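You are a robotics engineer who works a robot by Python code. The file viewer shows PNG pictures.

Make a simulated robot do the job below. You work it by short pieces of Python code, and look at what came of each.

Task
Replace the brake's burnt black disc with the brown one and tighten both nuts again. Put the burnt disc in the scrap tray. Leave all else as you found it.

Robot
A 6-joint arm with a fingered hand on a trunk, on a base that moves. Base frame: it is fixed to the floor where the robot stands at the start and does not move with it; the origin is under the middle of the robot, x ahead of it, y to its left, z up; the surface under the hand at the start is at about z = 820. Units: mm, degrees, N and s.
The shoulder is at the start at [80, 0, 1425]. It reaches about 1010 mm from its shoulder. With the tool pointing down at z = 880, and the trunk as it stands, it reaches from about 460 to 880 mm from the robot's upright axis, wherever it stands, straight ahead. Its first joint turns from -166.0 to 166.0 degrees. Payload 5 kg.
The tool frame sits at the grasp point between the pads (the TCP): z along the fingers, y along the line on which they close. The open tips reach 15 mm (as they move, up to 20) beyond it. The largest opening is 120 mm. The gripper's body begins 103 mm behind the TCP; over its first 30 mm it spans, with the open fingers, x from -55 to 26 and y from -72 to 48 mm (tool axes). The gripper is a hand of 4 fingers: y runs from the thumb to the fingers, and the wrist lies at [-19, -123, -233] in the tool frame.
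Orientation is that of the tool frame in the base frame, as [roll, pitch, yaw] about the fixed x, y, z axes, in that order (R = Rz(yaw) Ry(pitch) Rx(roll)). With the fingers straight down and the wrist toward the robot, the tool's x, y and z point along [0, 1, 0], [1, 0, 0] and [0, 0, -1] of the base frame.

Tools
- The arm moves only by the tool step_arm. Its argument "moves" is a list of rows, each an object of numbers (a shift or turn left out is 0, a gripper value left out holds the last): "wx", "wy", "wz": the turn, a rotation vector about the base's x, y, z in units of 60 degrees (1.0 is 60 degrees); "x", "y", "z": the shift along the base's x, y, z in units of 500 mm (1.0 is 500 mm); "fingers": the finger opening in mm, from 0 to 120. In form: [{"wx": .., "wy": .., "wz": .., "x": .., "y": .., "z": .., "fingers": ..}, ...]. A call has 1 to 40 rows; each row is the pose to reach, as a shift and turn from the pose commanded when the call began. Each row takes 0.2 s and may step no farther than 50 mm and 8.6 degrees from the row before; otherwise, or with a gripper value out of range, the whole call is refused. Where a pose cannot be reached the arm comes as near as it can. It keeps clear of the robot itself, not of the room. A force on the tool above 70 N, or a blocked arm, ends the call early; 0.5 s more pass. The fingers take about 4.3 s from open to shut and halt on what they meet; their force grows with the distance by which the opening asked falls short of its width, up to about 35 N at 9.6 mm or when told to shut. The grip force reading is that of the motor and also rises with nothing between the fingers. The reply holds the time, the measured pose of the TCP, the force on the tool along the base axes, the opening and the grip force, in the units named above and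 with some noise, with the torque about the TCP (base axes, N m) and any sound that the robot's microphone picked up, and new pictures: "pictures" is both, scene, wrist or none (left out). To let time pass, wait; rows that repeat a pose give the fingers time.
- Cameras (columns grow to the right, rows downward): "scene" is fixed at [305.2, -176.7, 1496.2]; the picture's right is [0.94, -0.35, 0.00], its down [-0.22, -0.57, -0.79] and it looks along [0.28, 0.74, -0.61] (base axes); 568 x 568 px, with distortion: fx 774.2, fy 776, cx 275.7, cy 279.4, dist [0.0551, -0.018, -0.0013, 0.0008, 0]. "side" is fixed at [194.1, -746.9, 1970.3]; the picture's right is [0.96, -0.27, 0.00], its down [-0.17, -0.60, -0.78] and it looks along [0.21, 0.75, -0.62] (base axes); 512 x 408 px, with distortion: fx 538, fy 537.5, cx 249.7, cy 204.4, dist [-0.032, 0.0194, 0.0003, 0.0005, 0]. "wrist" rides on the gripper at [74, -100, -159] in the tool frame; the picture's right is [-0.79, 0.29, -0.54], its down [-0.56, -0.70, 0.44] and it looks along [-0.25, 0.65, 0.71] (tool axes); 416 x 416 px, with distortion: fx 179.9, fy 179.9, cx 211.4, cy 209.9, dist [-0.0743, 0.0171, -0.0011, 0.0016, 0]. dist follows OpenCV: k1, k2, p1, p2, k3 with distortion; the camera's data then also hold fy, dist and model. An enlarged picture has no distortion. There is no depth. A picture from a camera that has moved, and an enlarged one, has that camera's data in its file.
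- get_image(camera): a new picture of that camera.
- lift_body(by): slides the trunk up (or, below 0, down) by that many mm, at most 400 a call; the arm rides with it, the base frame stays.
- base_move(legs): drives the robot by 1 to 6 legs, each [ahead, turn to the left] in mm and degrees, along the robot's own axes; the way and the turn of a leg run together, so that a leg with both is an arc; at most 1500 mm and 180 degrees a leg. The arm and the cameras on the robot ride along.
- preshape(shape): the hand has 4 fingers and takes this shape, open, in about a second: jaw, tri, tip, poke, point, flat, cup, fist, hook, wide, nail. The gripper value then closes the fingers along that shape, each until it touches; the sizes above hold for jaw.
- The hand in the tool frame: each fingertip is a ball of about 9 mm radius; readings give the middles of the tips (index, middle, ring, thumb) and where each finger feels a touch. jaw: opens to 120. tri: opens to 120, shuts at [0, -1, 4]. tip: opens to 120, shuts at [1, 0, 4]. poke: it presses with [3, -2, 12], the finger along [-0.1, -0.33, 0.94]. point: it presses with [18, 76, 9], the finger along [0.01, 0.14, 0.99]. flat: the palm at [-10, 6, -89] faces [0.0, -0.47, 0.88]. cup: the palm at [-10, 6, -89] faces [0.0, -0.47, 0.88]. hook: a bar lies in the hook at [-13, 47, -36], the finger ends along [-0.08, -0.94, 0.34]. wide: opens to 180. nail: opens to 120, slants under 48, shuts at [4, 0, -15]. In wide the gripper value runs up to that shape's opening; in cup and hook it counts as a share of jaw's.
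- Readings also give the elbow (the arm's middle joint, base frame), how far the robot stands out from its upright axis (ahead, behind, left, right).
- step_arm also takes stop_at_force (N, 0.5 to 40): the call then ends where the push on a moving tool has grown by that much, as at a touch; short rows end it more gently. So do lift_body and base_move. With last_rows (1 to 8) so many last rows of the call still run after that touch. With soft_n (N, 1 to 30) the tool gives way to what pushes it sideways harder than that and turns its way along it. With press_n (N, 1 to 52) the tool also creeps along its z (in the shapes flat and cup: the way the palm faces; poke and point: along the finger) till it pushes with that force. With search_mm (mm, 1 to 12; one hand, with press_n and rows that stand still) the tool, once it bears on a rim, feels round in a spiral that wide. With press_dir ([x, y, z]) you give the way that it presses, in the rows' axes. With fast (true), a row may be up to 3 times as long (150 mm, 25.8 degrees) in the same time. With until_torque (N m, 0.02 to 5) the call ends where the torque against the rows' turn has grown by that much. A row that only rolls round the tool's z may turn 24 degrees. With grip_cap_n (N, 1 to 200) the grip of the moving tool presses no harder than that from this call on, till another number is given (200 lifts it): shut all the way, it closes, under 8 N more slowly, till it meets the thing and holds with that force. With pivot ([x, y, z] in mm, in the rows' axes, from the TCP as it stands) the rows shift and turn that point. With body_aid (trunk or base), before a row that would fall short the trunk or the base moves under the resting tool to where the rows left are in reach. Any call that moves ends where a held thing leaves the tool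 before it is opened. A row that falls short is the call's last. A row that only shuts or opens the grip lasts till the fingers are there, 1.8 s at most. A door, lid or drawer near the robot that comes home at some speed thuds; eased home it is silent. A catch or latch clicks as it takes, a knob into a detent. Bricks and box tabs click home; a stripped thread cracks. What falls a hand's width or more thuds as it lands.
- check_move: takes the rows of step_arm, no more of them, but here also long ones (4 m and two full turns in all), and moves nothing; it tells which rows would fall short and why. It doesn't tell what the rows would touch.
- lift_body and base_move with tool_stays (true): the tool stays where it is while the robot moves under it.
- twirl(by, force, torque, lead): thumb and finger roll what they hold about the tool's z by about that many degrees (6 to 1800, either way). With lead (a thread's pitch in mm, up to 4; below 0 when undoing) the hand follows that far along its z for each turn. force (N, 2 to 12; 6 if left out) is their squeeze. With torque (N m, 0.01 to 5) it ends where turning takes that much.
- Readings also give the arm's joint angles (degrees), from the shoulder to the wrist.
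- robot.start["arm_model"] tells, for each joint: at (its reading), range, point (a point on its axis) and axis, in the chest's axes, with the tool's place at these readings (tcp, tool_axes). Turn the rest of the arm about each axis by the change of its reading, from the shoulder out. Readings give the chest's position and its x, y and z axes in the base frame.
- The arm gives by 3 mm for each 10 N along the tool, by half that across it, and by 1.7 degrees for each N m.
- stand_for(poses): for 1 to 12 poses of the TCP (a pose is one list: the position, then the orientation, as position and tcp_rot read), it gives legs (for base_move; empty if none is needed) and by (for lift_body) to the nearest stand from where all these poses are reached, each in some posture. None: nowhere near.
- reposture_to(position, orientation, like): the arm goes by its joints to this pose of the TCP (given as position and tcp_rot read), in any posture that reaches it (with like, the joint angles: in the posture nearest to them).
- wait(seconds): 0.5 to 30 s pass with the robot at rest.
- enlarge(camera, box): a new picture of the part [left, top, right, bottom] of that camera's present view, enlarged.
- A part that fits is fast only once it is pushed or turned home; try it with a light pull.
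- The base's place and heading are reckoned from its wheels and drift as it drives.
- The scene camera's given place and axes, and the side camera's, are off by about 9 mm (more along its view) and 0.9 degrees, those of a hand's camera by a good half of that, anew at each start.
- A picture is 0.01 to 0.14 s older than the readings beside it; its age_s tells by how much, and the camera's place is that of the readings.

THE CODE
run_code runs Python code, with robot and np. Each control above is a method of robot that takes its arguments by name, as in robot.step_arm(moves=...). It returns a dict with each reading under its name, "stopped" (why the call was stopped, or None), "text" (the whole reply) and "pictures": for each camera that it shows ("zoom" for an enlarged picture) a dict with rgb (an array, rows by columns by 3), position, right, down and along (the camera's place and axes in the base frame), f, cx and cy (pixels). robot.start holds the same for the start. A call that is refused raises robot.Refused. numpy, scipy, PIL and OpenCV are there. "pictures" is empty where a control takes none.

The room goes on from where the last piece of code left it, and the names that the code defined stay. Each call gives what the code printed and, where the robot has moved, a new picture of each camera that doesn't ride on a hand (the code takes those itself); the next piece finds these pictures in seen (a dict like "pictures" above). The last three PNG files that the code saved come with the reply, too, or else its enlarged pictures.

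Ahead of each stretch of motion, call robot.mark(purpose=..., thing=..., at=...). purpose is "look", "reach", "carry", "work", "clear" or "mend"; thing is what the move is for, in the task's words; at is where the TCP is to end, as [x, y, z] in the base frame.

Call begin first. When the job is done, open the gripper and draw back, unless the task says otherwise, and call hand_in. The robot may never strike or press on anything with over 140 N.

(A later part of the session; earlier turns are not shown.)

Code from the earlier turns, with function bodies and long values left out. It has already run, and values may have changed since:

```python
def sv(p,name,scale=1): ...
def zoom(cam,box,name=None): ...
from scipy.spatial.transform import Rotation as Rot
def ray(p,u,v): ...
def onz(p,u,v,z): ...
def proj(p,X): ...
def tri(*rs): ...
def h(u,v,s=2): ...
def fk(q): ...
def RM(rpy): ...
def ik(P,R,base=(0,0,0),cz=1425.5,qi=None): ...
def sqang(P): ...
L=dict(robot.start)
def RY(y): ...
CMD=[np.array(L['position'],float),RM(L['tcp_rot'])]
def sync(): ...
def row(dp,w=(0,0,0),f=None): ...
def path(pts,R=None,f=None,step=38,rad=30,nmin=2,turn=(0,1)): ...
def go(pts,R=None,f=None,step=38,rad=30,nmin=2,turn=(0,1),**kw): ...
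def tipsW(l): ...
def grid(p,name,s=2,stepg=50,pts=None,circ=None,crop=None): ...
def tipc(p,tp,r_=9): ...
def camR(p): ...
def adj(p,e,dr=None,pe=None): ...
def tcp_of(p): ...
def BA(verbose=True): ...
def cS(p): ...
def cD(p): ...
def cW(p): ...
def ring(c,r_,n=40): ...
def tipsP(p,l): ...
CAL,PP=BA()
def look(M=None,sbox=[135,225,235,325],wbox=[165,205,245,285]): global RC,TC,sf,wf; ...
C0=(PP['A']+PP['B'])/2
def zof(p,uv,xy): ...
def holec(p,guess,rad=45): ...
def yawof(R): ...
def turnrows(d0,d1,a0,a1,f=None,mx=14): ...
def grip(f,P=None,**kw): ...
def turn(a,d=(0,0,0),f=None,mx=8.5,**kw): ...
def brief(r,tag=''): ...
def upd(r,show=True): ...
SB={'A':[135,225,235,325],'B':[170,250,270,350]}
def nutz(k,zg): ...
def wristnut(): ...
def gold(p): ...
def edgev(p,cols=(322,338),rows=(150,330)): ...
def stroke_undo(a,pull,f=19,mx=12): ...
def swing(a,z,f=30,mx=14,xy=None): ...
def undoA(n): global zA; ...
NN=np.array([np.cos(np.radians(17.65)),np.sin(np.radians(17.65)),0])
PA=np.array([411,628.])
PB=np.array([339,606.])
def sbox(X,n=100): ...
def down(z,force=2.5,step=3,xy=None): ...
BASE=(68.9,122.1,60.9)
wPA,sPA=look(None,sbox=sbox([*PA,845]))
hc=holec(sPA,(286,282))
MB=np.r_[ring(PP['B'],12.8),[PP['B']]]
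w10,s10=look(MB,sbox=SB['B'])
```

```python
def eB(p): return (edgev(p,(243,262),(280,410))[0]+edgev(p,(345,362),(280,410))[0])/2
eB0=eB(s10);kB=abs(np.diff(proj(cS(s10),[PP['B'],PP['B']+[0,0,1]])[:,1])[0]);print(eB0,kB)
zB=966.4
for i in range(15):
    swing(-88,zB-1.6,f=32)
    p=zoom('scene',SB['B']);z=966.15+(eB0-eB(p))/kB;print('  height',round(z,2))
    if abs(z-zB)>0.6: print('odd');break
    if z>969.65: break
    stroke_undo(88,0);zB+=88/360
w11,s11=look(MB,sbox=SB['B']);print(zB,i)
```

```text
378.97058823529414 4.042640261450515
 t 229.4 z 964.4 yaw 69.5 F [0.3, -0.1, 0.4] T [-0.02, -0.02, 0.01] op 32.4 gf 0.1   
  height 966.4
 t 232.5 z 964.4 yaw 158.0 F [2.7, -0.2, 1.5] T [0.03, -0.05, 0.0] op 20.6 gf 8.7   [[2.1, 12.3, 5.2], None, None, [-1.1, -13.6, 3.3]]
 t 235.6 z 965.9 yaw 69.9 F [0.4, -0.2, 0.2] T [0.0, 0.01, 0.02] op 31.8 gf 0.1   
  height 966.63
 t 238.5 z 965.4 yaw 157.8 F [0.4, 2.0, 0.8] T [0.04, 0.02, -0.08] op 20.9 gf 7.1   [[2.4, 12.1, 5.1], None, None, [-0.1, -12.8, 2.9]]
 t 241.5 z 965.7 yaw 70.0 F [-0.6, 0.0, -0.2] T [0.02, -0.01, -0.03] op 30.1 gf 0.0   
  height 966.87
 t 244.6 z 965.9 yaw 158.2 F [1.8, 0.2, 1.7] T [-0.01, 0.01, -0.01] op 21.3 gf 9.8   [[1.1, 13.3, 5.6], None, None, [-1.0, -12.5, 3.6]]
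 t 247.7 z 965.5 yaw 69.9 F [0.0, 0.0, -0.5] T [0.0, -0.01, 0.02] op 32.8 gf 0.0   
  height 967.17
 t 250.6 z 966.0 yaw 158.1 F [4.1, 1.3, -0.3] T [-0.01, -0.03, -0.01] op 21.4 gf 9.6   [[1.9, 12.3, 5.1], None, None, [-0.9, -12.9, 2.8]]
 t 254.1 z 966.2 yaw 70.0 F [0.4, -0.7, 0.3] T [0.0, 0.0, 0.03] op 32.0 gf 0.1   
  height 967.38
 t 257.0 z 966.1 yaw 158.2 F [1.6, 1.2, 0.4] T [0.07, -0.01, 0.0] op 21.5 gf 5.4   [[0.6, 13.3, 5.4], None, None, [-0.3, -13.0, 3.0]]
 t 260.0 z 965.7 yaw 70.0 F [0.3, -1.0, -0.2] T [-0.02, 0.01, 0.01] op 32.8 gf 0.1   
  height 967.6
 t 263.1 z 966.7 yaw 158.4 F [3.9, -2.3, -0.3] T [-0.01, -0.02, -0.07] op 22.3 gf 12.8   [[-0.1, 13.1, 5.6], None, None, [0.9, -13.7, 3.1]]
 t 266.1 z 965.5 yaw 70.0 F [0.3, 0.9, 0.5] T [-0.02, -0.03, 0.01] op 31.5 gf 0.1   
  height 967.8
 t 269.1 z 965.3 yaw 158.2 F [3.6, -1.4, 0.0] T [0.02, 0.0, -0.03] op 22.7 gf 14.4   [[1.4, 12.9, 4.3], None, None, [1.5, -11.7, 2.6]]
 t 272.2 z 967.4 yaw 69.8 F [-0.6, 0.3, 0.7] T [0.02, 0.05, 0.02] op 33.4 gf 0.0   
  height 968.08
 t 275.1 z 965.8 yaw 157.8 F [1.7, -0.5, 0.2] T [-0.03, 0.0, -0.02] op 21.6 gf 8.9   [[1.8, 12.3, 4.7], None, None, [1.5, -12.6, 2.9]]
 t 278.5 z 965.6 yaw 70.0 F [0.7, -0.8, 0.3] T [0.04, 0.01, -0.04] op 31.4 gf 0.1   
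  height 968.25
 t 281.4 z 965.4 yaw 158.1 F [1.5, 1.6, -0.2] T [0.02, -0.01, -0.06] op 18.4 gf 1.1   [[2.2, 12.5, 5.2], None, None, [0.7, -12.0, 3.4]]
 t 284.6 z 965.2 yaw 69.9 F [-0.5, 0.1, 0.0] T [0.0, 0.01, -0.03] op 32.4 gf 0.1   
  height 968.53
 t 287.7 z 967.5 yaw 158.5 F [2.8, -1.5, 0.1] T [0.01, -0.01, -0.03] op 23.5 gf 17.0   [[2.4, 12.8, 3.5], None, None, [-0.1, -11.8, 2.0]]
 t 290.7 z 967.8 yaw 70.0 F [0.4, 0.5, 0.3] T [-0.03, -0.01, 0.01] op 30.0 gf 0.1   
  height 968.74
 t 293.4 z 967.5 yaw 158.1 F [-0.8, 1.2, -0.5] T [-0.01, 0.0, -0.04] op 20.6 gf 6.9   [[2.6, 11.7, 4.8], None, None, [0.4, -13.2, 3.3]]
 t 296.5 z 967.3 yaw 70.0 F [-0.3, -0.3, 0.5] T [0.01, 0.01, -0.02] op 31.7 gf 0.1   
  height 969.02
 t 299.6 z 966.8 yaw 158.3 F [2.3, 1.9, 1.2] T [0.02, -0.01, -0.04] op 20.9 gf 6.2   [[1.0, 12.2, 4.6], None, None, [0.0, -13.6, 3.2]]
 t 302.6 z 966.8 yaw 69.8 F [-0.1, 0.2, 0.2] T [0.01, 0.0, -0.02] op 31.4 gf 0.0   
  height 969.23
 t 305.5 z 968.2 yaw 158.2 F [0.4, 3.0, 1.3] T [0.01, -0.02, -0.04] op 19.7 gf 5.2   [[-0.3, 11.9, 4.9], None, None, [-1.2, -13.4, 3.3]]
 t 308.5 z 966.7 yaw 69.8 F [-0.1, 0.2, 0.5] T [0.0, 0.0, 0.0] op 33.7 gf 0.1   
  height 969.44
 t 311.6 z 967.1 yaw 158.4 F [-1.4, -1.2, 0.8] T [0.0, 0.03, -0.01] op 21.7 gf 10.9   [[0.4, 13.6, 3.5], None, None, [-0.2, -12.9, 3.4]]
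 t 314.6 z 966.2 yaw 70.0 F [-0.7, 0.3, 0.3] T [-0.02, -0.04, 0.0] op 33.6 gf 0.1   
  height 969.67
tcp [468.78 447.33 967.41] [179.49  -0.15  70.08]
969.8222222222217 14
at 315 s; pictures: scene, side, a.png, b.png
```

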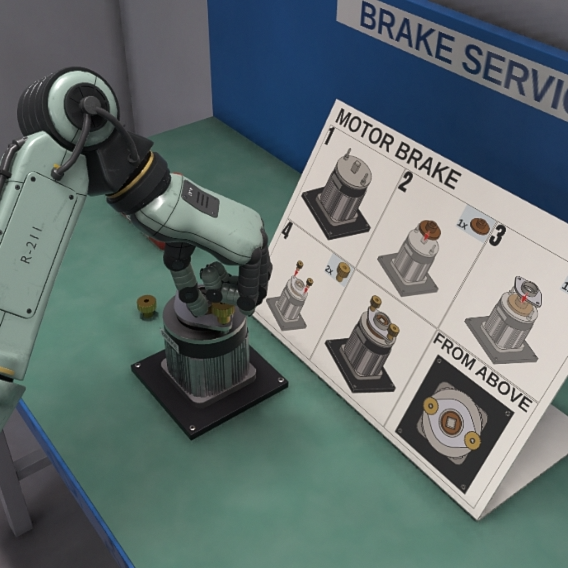

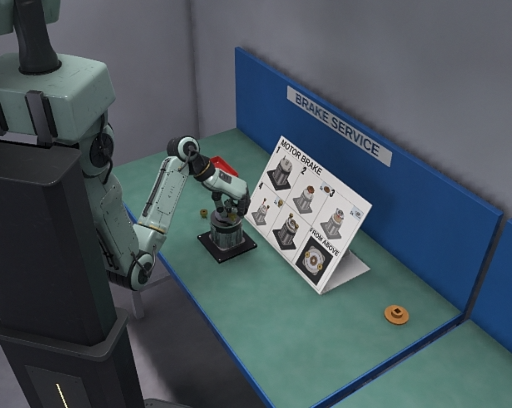

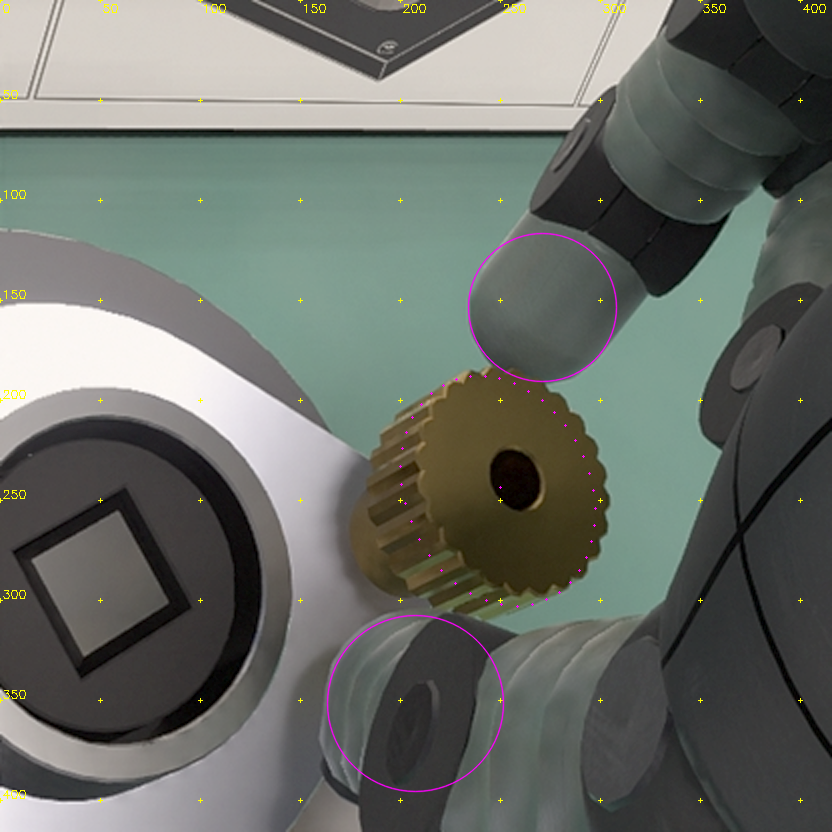

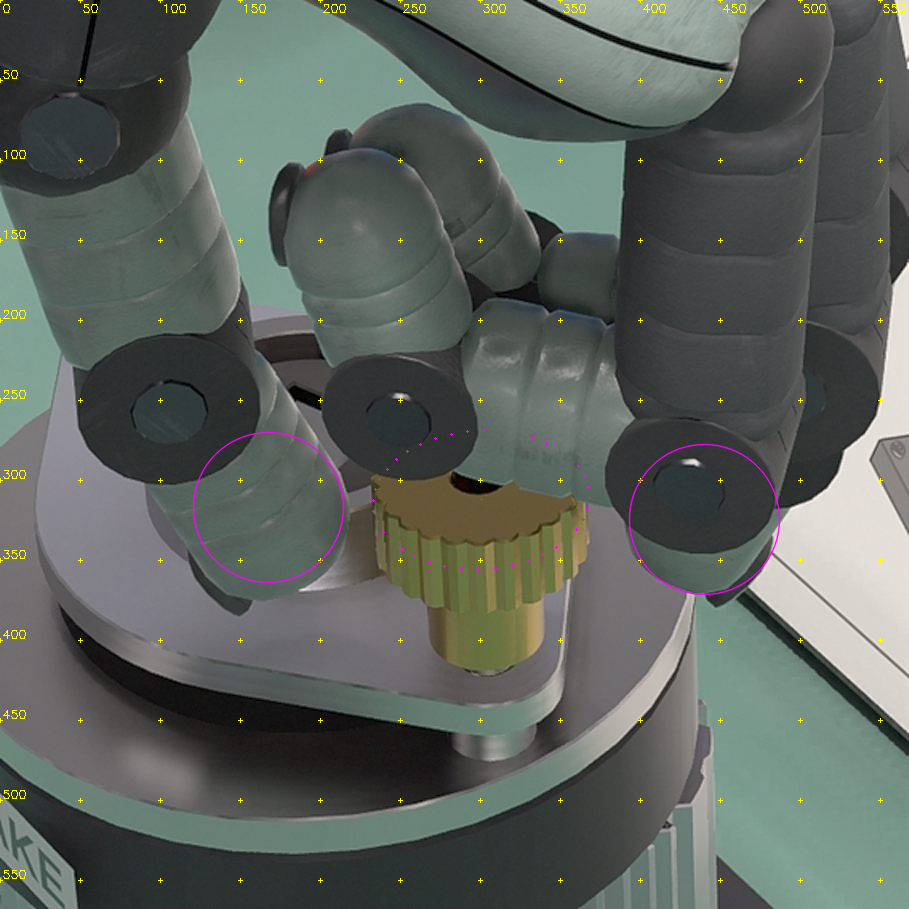

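```python
stroke_undo(88,0,f=18)
swing(-88,968.3,f=32,xy=[467.6,447.4])
p=zoom('scene',SB['B']);print('height',966.15+(eB0-eB(p))/kB);er=edgev(p,(352,364),(260,410));print(er)
stroke_undo(80,3,f=18,mx=10)
w12,s12=look(MB,sbox=SB['B']);print(edgev(s12,(352,364),(260,410)))
```

```text
t 317.8 z 966.5 yaw 158.3 F [3.4, -1.8, -0.2] T [0.0, -0.01, -0.01] op 21.7 gf 13.2   [[0.3, 13.6, 5.1], None, None, [1.5, -13.4, 3.1]]
 t 321.0 z 969.3 yaw 70.2 F [-0.2, 0.1, 0.5] T [0.05, -0.04, 0.01] op 30.7 gf 0.0   
height 969.953877660094
(np.float64(356.9166666666667), np.float64(303.8333333333333))
 t 324.0 z 970.8 yaw 150.2 F [-0.2, -0.2, 0.1] T [0.03, 0.01, -0.01] op 21.8 gf 13.2   [[0.8, 13.8, 4.6], None, None, [0.4, -12.2, 2.8]]
tcp [468.5  447.39 971.51] [179.78   0.26 150.23]
(np.float64(340.0), np.float64(276.1818181818182))
at 324 s; pictures: scene, side, a.png, b.png
```

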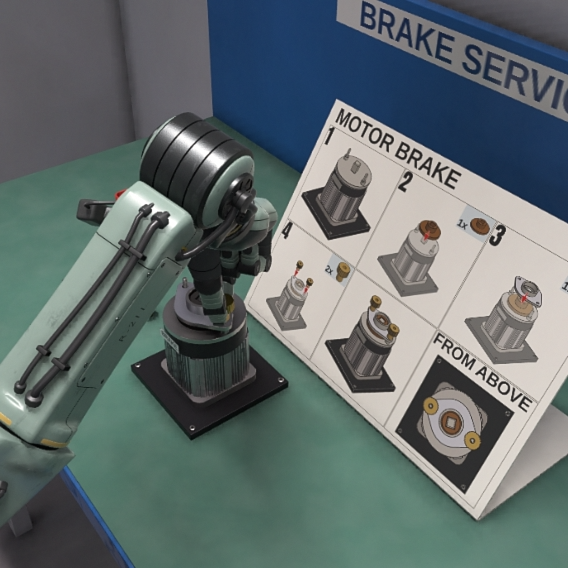

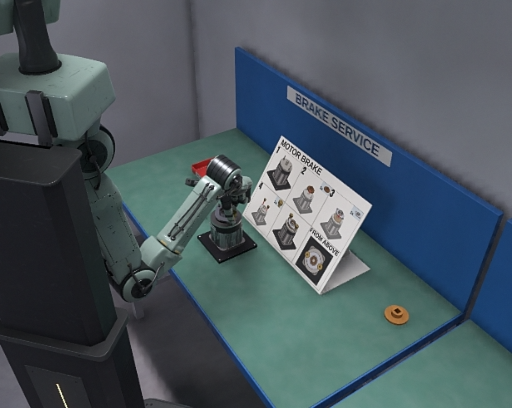

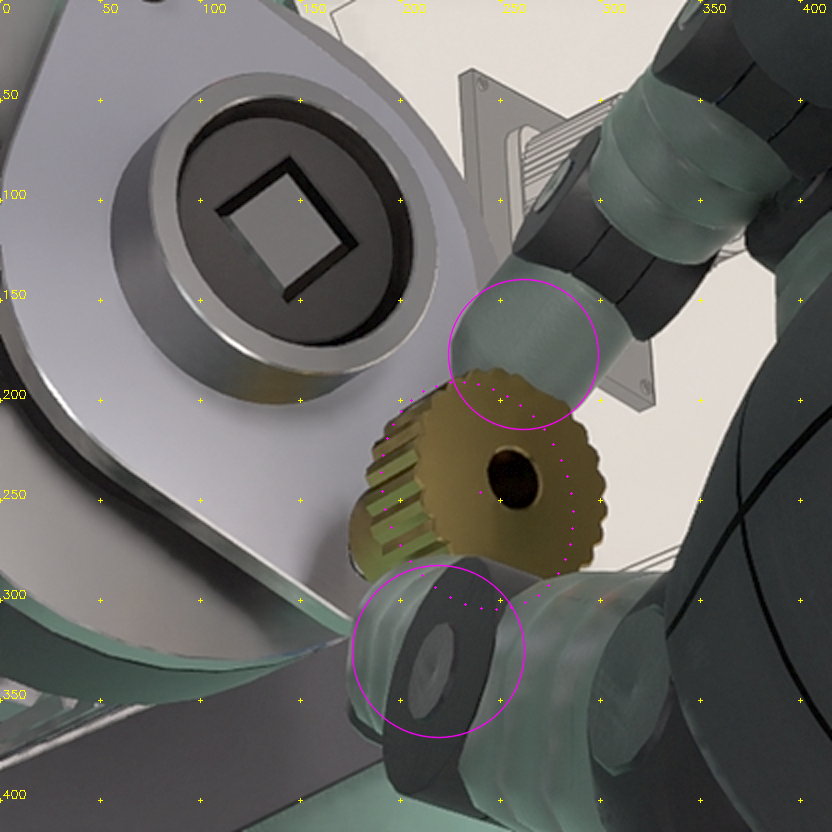

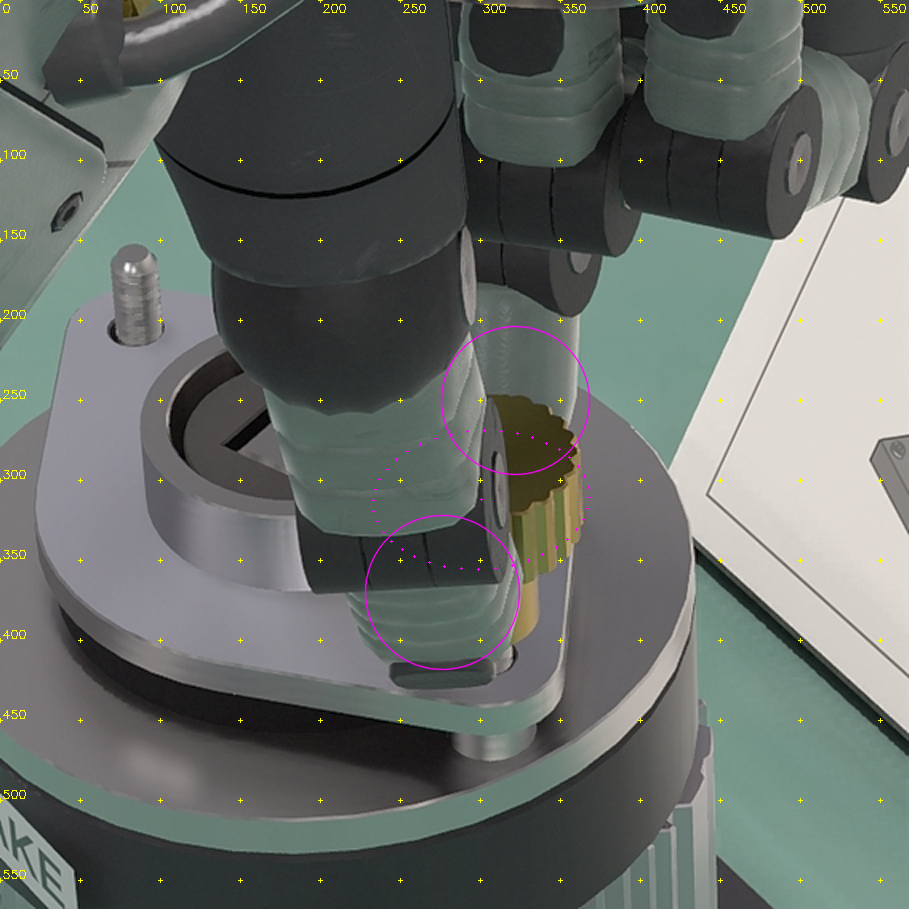

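```python
robot.mark(purpose='carry',thing='near nut',at=[*PB,844])
c=CMD[0].copy()
go([c+[0,0,9]],step=4)
pts=[c+[0,0,30],[*PB,985],[*PB,850]]
t=robot.check_move(moves=path(pts,RY(100),rad=45,step=32,turn=(0.1,0.85)))['text'];print(t)
go(pts,RY(100),rad=45,step=32,turn=(0.1,0.85))
down(839,step=2.5)
w9,s9=look(np.r_[ring([*PB,822],7),ring([*PB,846],12.8)],sbox=sbox([*PB,845]))
sPL=zoom('scene',[155,255,250,350],'c.png')
```

```text
t 325.3 z 979.9 yaw 150.0 F [-0.5, 0.5, -0.4] T [-0.01, -0.01, 0.02] op 20.7 gf 15.0   [[0.8, 12.3, 5.0], None, None, [1.4, -13.1, 2.6]]
every row is in reach
fingertips at the last pose, as now bent (base frame): [[357.0, 612.0, 844.0], [338.0, 597.0, 919.0], [340.0, 575.0, 927.0], [319.0, 605.0, 846.0]]
 t 328.4 z 849.8 yaw 100.2 F [0.2, 0.4, -0.4] T [0.03, -0.02, 0.0] op 20.7 gf 10.0   [[1.5, 12.2, 4.7], None, None, [0.6, -12.8, 3.1]]
 t 329.9 z 844.8 yaw 100.2 F [0.7, -0.6, 0.5] T [0.01, 0.0, -0.01] op 19.6 gf 11.1 stopped in row 5: the force on the tool changed by as much as was asked; the commanded pose now lies on the row's line, as far along as the tool got  [[0.9, 11.9, 5.5], None, None, [1.8, -11.9, 3.5]]
{'stopped in row 5': "the force on the tool changed by as much as was asked; the commanded pose now lies on the row's line, as far along as the tool got"}
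tcp [338.23 606.93 845.21] [179.79  -0.18 100.2 ]
at 330 s; pictures: scene, side, a.png, b.png, c.png
```

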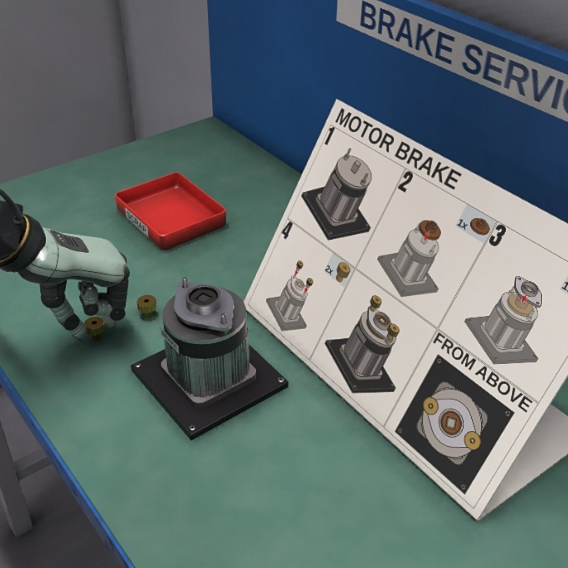

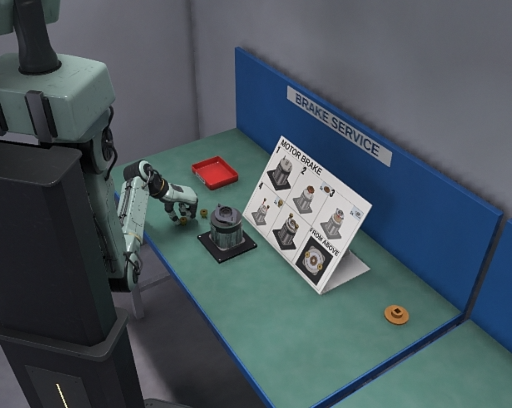

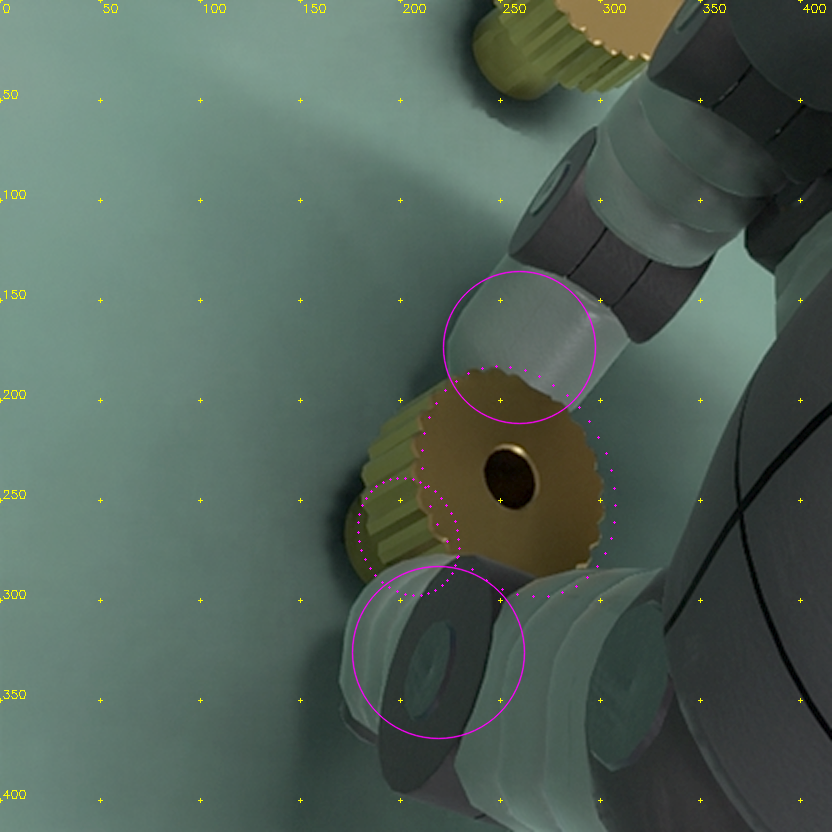

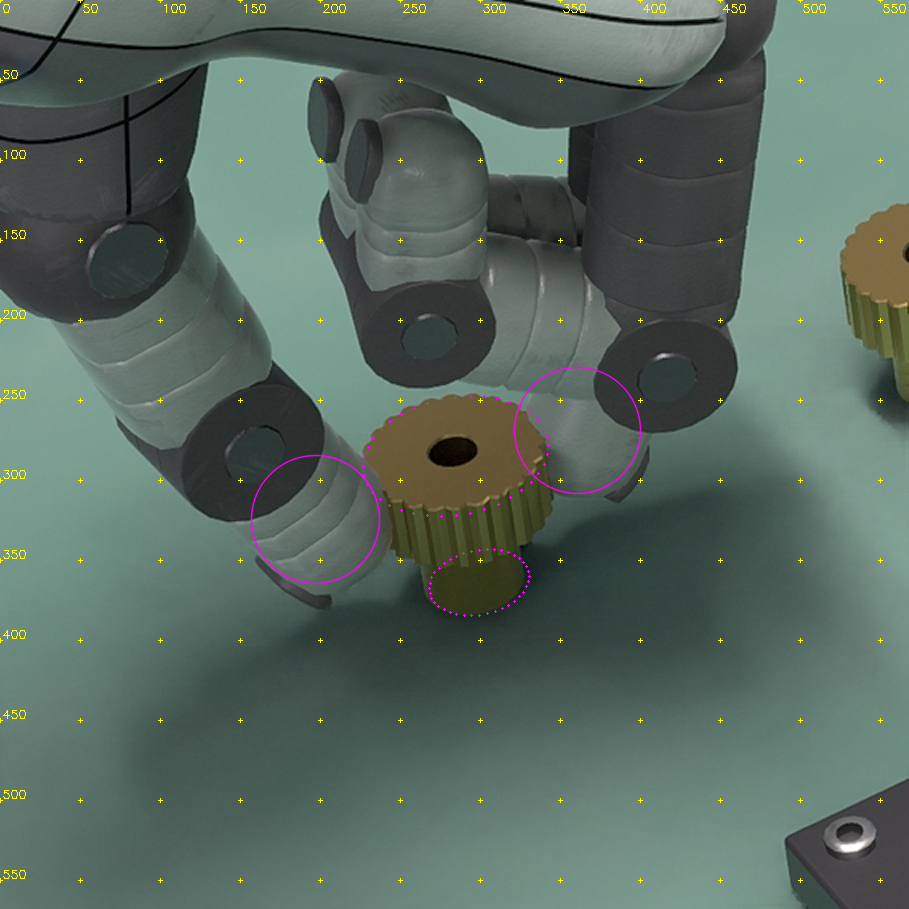

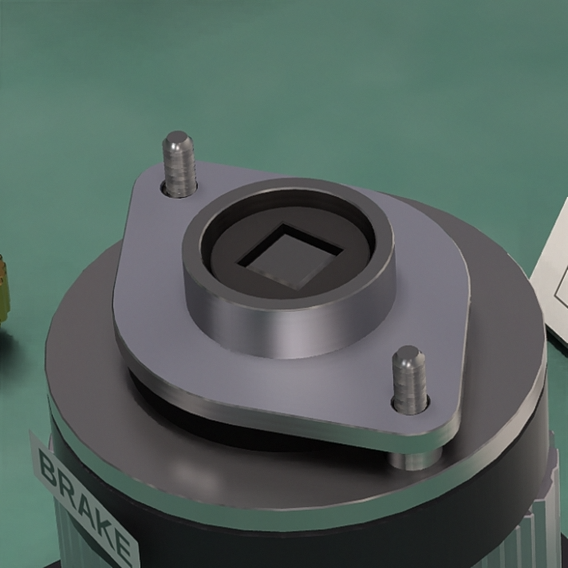

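```python
robot.mark(purpose='clear',thing='near nut',at=[*PB,905])
grip(38)
wPB,sPB=look(None,sbox=sbox([*PB,845]));cmdPB=CMD[0].copy()
hc=holec(sPB,(283,282));print(hc,holec(wPB,(250,240)))
assert hc is not None and np.hypot(*(hc[0]-[283,282]))<12
go([[*PB,905]],step=30)
C0=(PP['A']+PP['B'])/2;CX=C0[:2].copy()
robot.mark(purpose='reach',thing='brake plate',at=[*CX,956])
upd(robot.preshape(shape='tri'));print(L['fingertips'])
go([[*PB,990],[*CX,990],[*CX,972]],RY(107.6),f=54,rad=40,nmin=13)
print(L['fingertips'])
def look(M=None,sbox=[150,245,260,355],wbox=[155,195,260,300],tips=(0,1,3)):
    global wf,sf,TC,RC
    wf=zoom('wrist',wbox);TC,RC=tcp_of(wf);print('tcp',TC,L['position'],Rot.from_matrix(RC).as_euler('xyz',degrees=True))
    sf=zoom('scene',sbox)
    tp=tipsP(wf,L)[list(tips)]
    grid(wf,'a.png',circ=tipc(cW(wf),tp),pts=None if M is None else proj(cW(wf),M))
    grid(sf,'b.png',s=1.6,circ=tipc(cS(sf),tp),pts=None if M is None else proj(cS(sf),M))
    return wf,sf
MP_=ring([*CX,953.3],19.7)
w13,s13=look(MP_)
```

```text
t 331.6 z 843.5 yaw 100.2 F [-0.2, -0.06, 0.73] T [-0.01, 0.02, -0.03] op 37.4 gf 0.1   
tcp [338.88 607.02 843.13] [179.78  -0.27 100.28]
(array([285.34, 269.89]), 1793.0) (array([255.45, 241.36]), 573.0)
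Traceback (most recent call last):
  File "code32", line 6, in <module>
    assert hc is not None and np.hypot(*(hc[0]-[283,282]))<12
           ^^^^^^^^^^^^^^^^^^^^^^^^^^^^^^^^^^^^^^^^^^^^^^^^^^
AssertionError
at 332 s; pictures: scene, side, a.png, b.png
```

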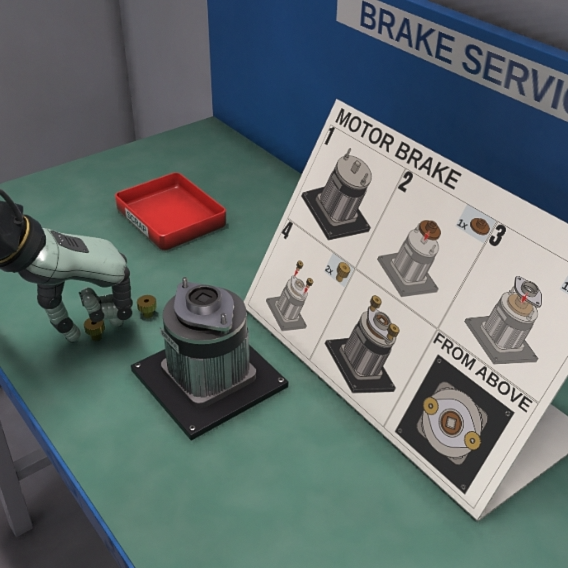

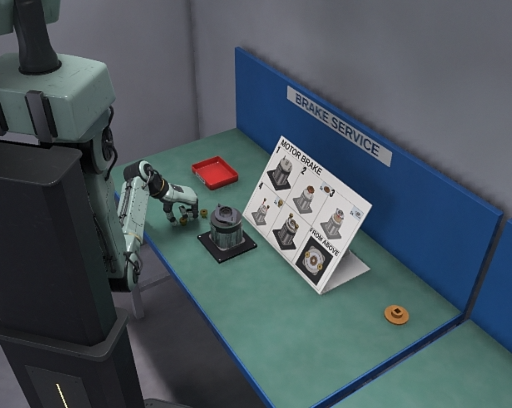

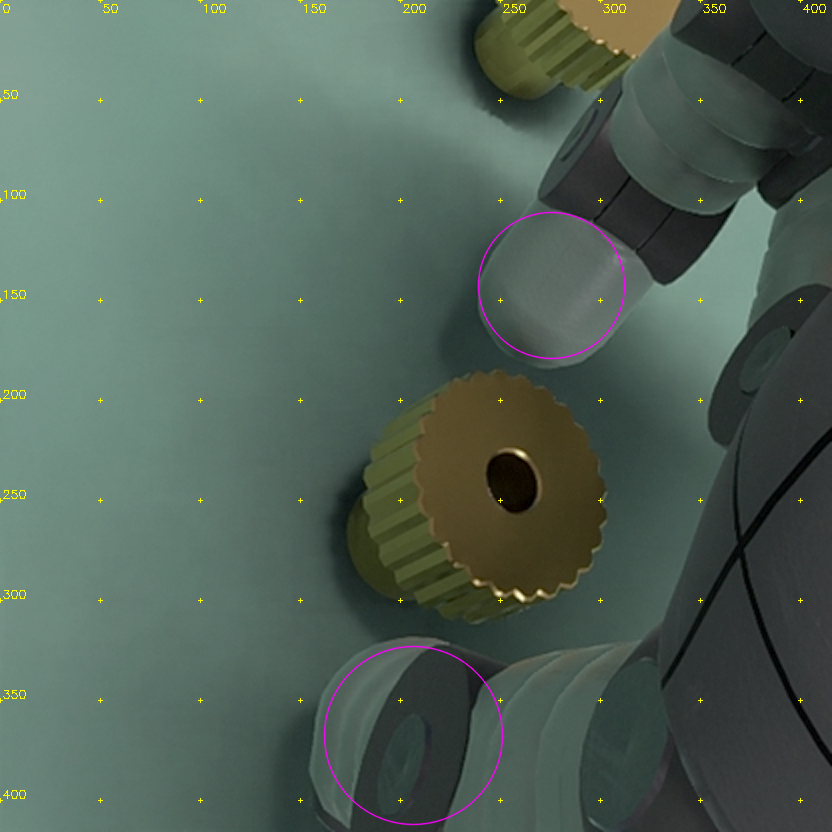

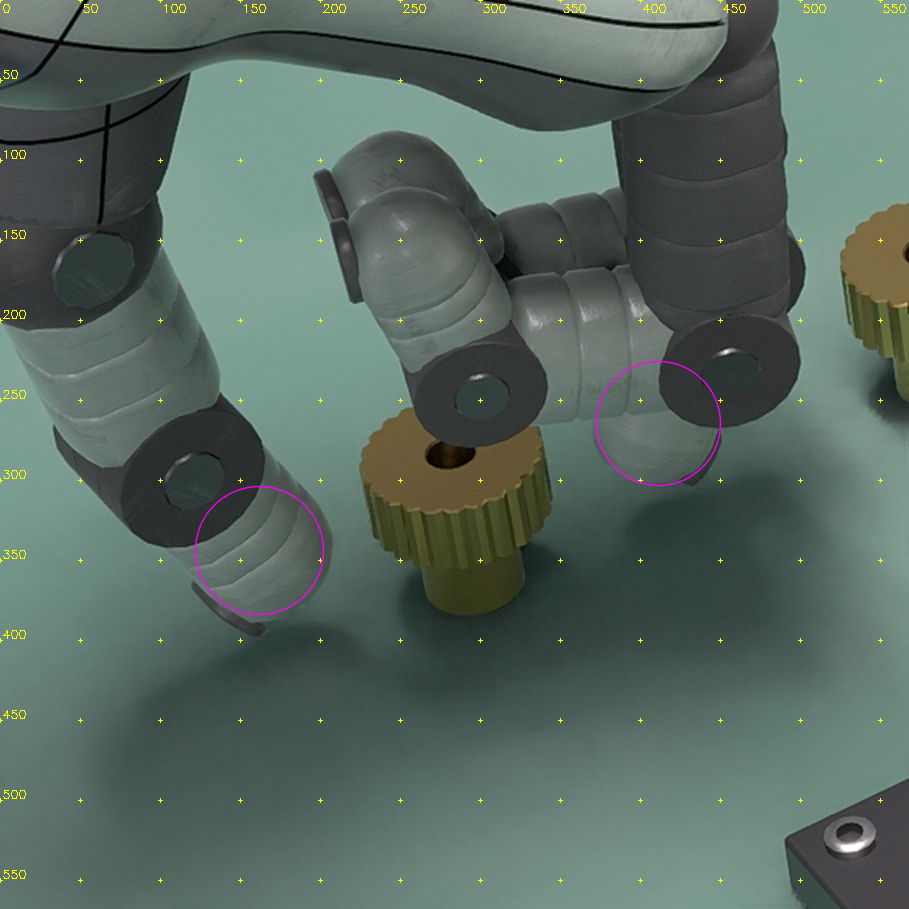

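```python
go([[*PB,905]],step=30)
C0=(PP['A']+PP['B'])/2;CX=C0[:2].copy()
robot.mark(purpose='reach',thing='brake plate',at=[*CX,956])
upd(robot.preshape(shape='tri'));print(L['fingertips'])
go([[*PB,990],[*CX,990],[*CX,972]],RY(107.6),f=54,rad=40,nmin=13)
print(L['fingertips'])
def look(M=None,sbox=[150,245,260,355],wbox=[155,195,260,300],tips=(0,1,3)):
    global wf,sf,TC,RC
    wf=zoom('wrist',wbox);TC,RC=tcp_of(wf);print('tcp',TC,L['position'],Rot.from_matrix(RC).as_euler('xyz',degrees=True))
    sf=zoom('scene',sbox)
    tp=tipsP(wf,L)[list(tips)]
    grid(wf,'a.png',circ=tipc(cW(wf),tp),pts=None if M is None else proj(cW(wf),M))
    grid(sf,'b.png',s=1.6,circ=tipc(cS(sf),tp),pts=None if M is None else proj(cS(sf),M))
    return wf,sf
MP_=ring([*CX,953.3],19.7)
w13,s13=look(MP_)
```

```text
t 332.7 z 903.3 yaw 100.2 F [0.2, 0.0, -1.2] T [0.03, 0.01, 0.0] op 37.4 gf 0.1   
 t 333.6 z 903.2 yaw 100.2 F [-0.5, -0.1, -0.5] T [-0.02, 0.01, 0.06] op 110.7 gf 0.1   
[[9.3, 66.8, 4.5], [-11.3, 61.9, 6.4], [-32.8, -7.8, -65.7], [-0.6, -68.7, 1.5]]
 t 336.6 z 970.5 yaw 107.6 F [-0.1, 0.5, 0.7] T [0.0, 0.04, 0.0] op 53.6 gf 0.0   
[[11.0, 35.0, 5.5], [-11.1, 35.7, 3.5], [-33.8, -8.5, -65.3], [0.5, -37.0, 2.8]]
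tcp [455.77 487.24 971.99] [455.9, 488.8, 970.5] [179.79  -0.05 107.63]
at 337 s; pictures: scene, side, a.png, b.png
```

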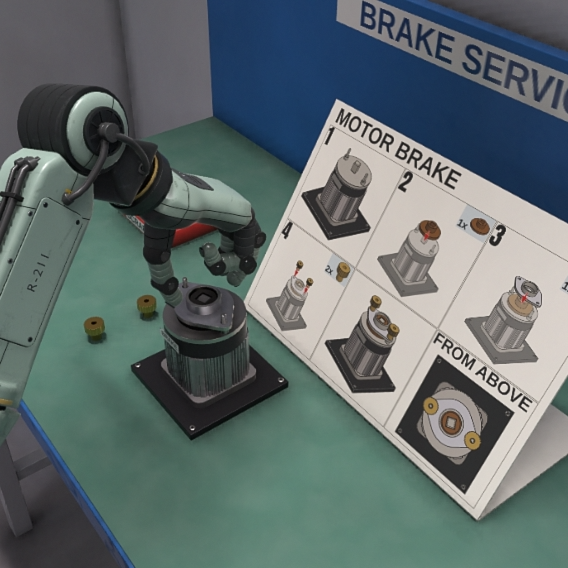

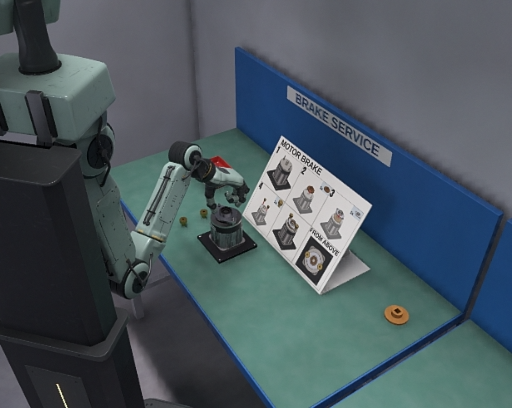

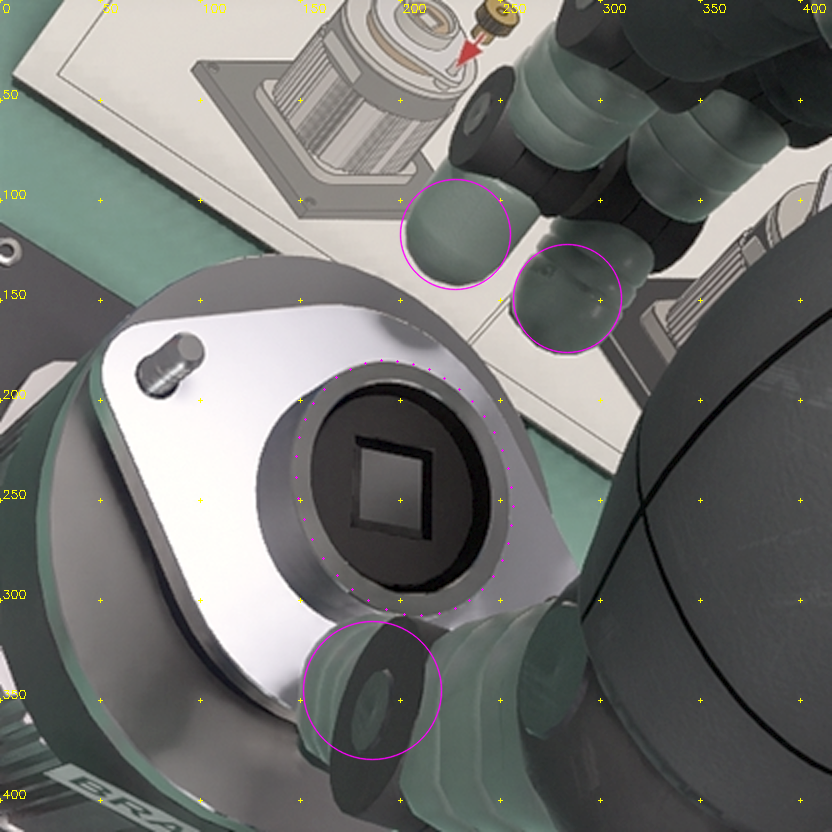

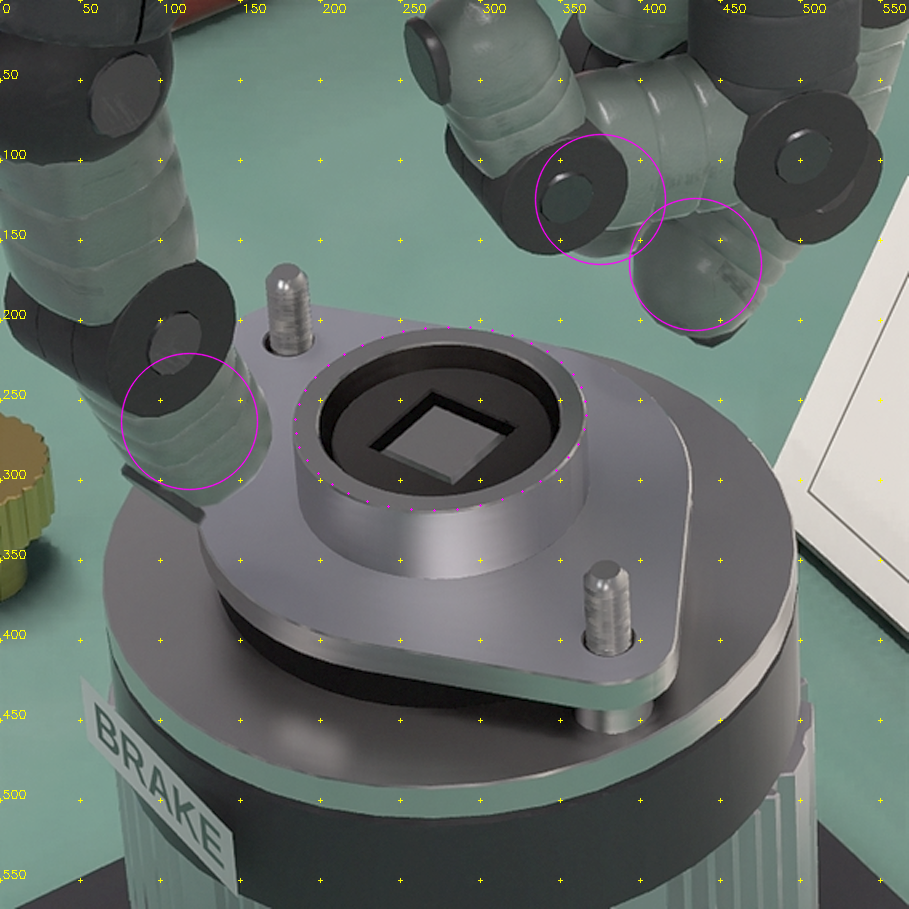

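```python
down(955.0,force=2.5,step=4,xy=CX-0.4*NN[:2]-[0,0.4])
grip(31)
print(L['fingertips']);cmdPL=CMD[0].copy()
w14,s14=look(MP_)
```

```text
t 338.0 z 954.5 yaw 107.6 F [1.5, 0.6, 0.2] T [0.02, -0.01, 0.0] op 53.9 gf 0.0   
 t 339.1 z 954.8 yaw 107.6 F [0.75, 0.25, 0.33] T [-0.04, -0.05, -0.01] op 40.6 gf 35.0   [[6.4, 33.4, 14.8], [-6.9, 33.5, 13.9], None, [-0.4, -34.0, 15.7]]
[[11.4, 31.7, 5.0], [-11.8, 34.9, 4.6], [-32.7, -7.9, -70.3], [0.5, -29.6, 4.4]]
tcp [456.3  486.02 953.53] [456.9, 487.9, 954.8] [179.65   0.08 107.67]
at 339 s; pictures: scene, side, a.png, b.png
```

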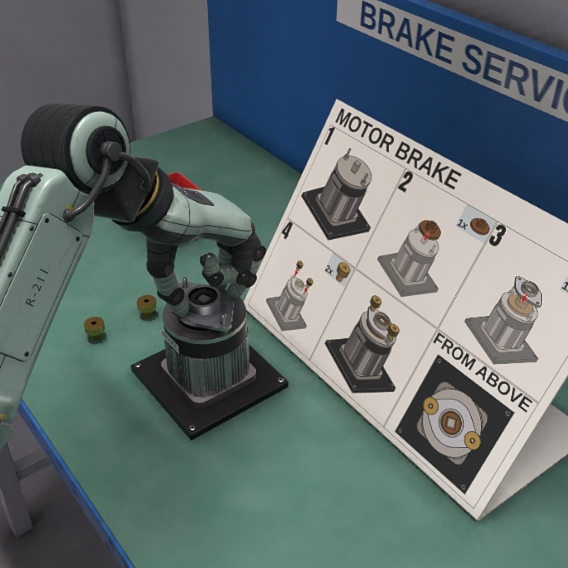

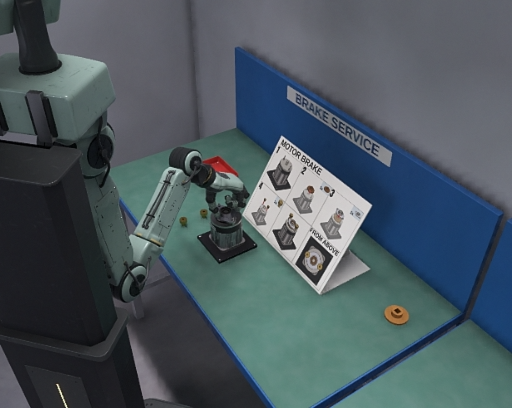

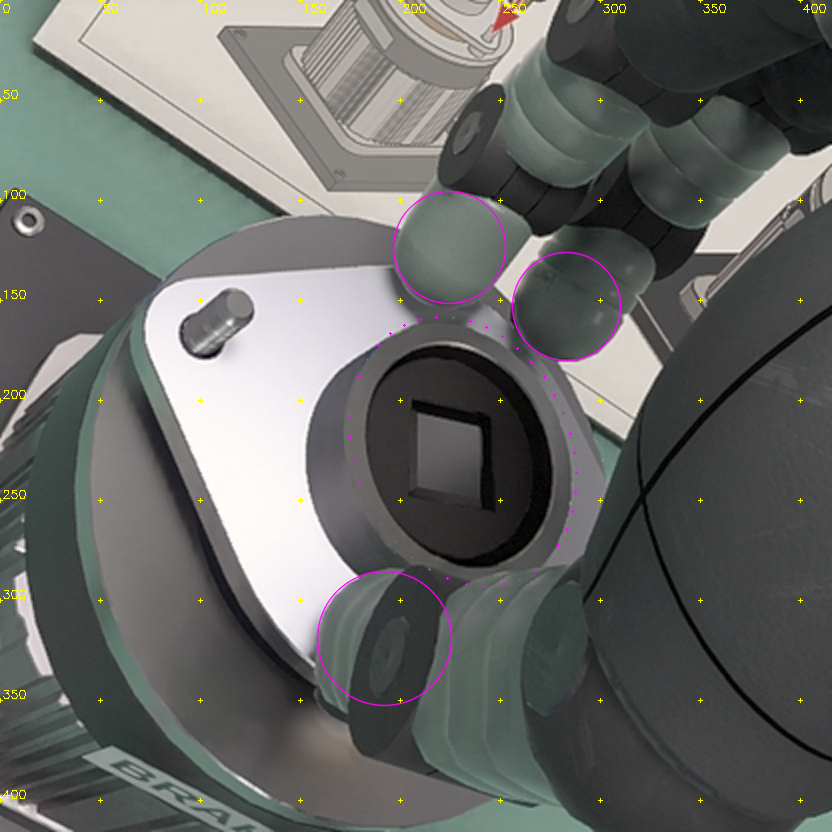

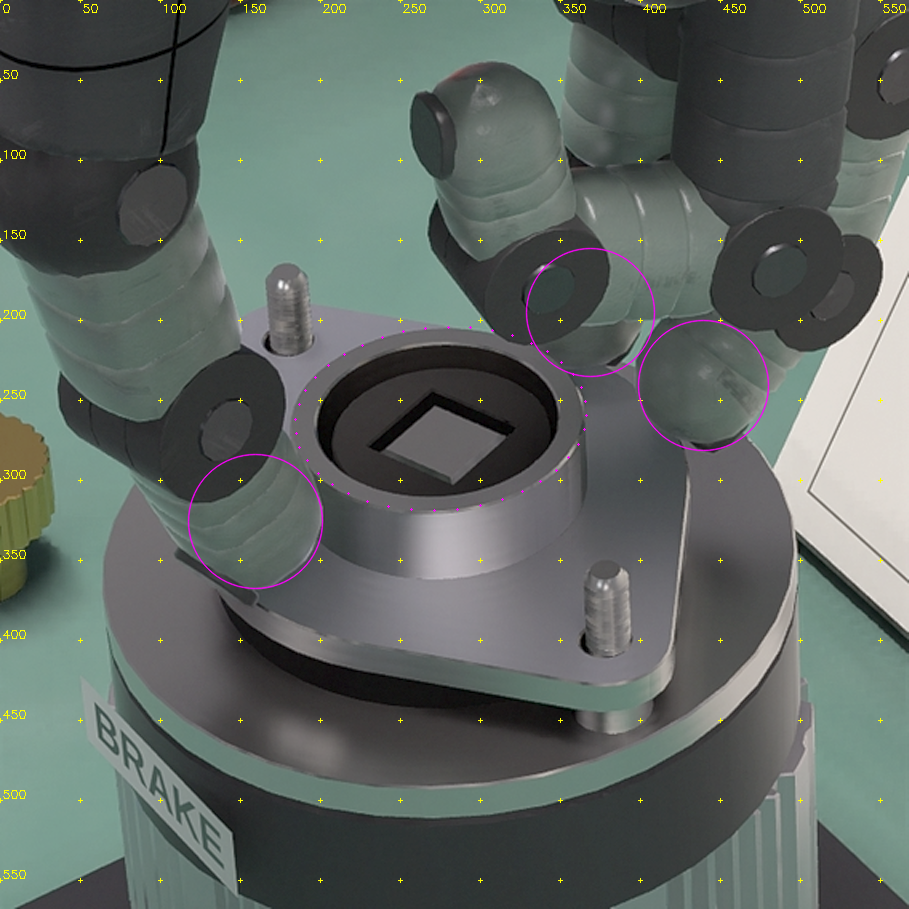

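```python
PPL=np.array([372,712.])
robot.mark(purpose='carry',thing='brake plate',at=[*PPL,839])
go([CMD[0]+[0.3,0.1,6]],step=3)
print(L['fingertips'])
w15,s15=look(ring([*CX,959.3],19.7))
```

```text
t 340.0 z 959.5 yaw 107.6 F [0.7, 0.4, -2.0] T [-0.05, -0.03, -0.05] op 40.3 gf 33.5   [[6.6, 34.5, 15.5], [-5.9, 33.4, 15.1], None, [-1.1, -33.9, 14.0]]
[[11.4, 31.7, 5.0], [-11.8, 34.9, 4.6], [-33.0, -5.9, -78.5], [0.7, -29.8, 3.0]]
tcp [455.3  486.06 958.87] [455.6, 486.9, 959.5] [179.79  -0.09 107.54]
at 340 s; pictures: scene, side, a.png, b.png
```

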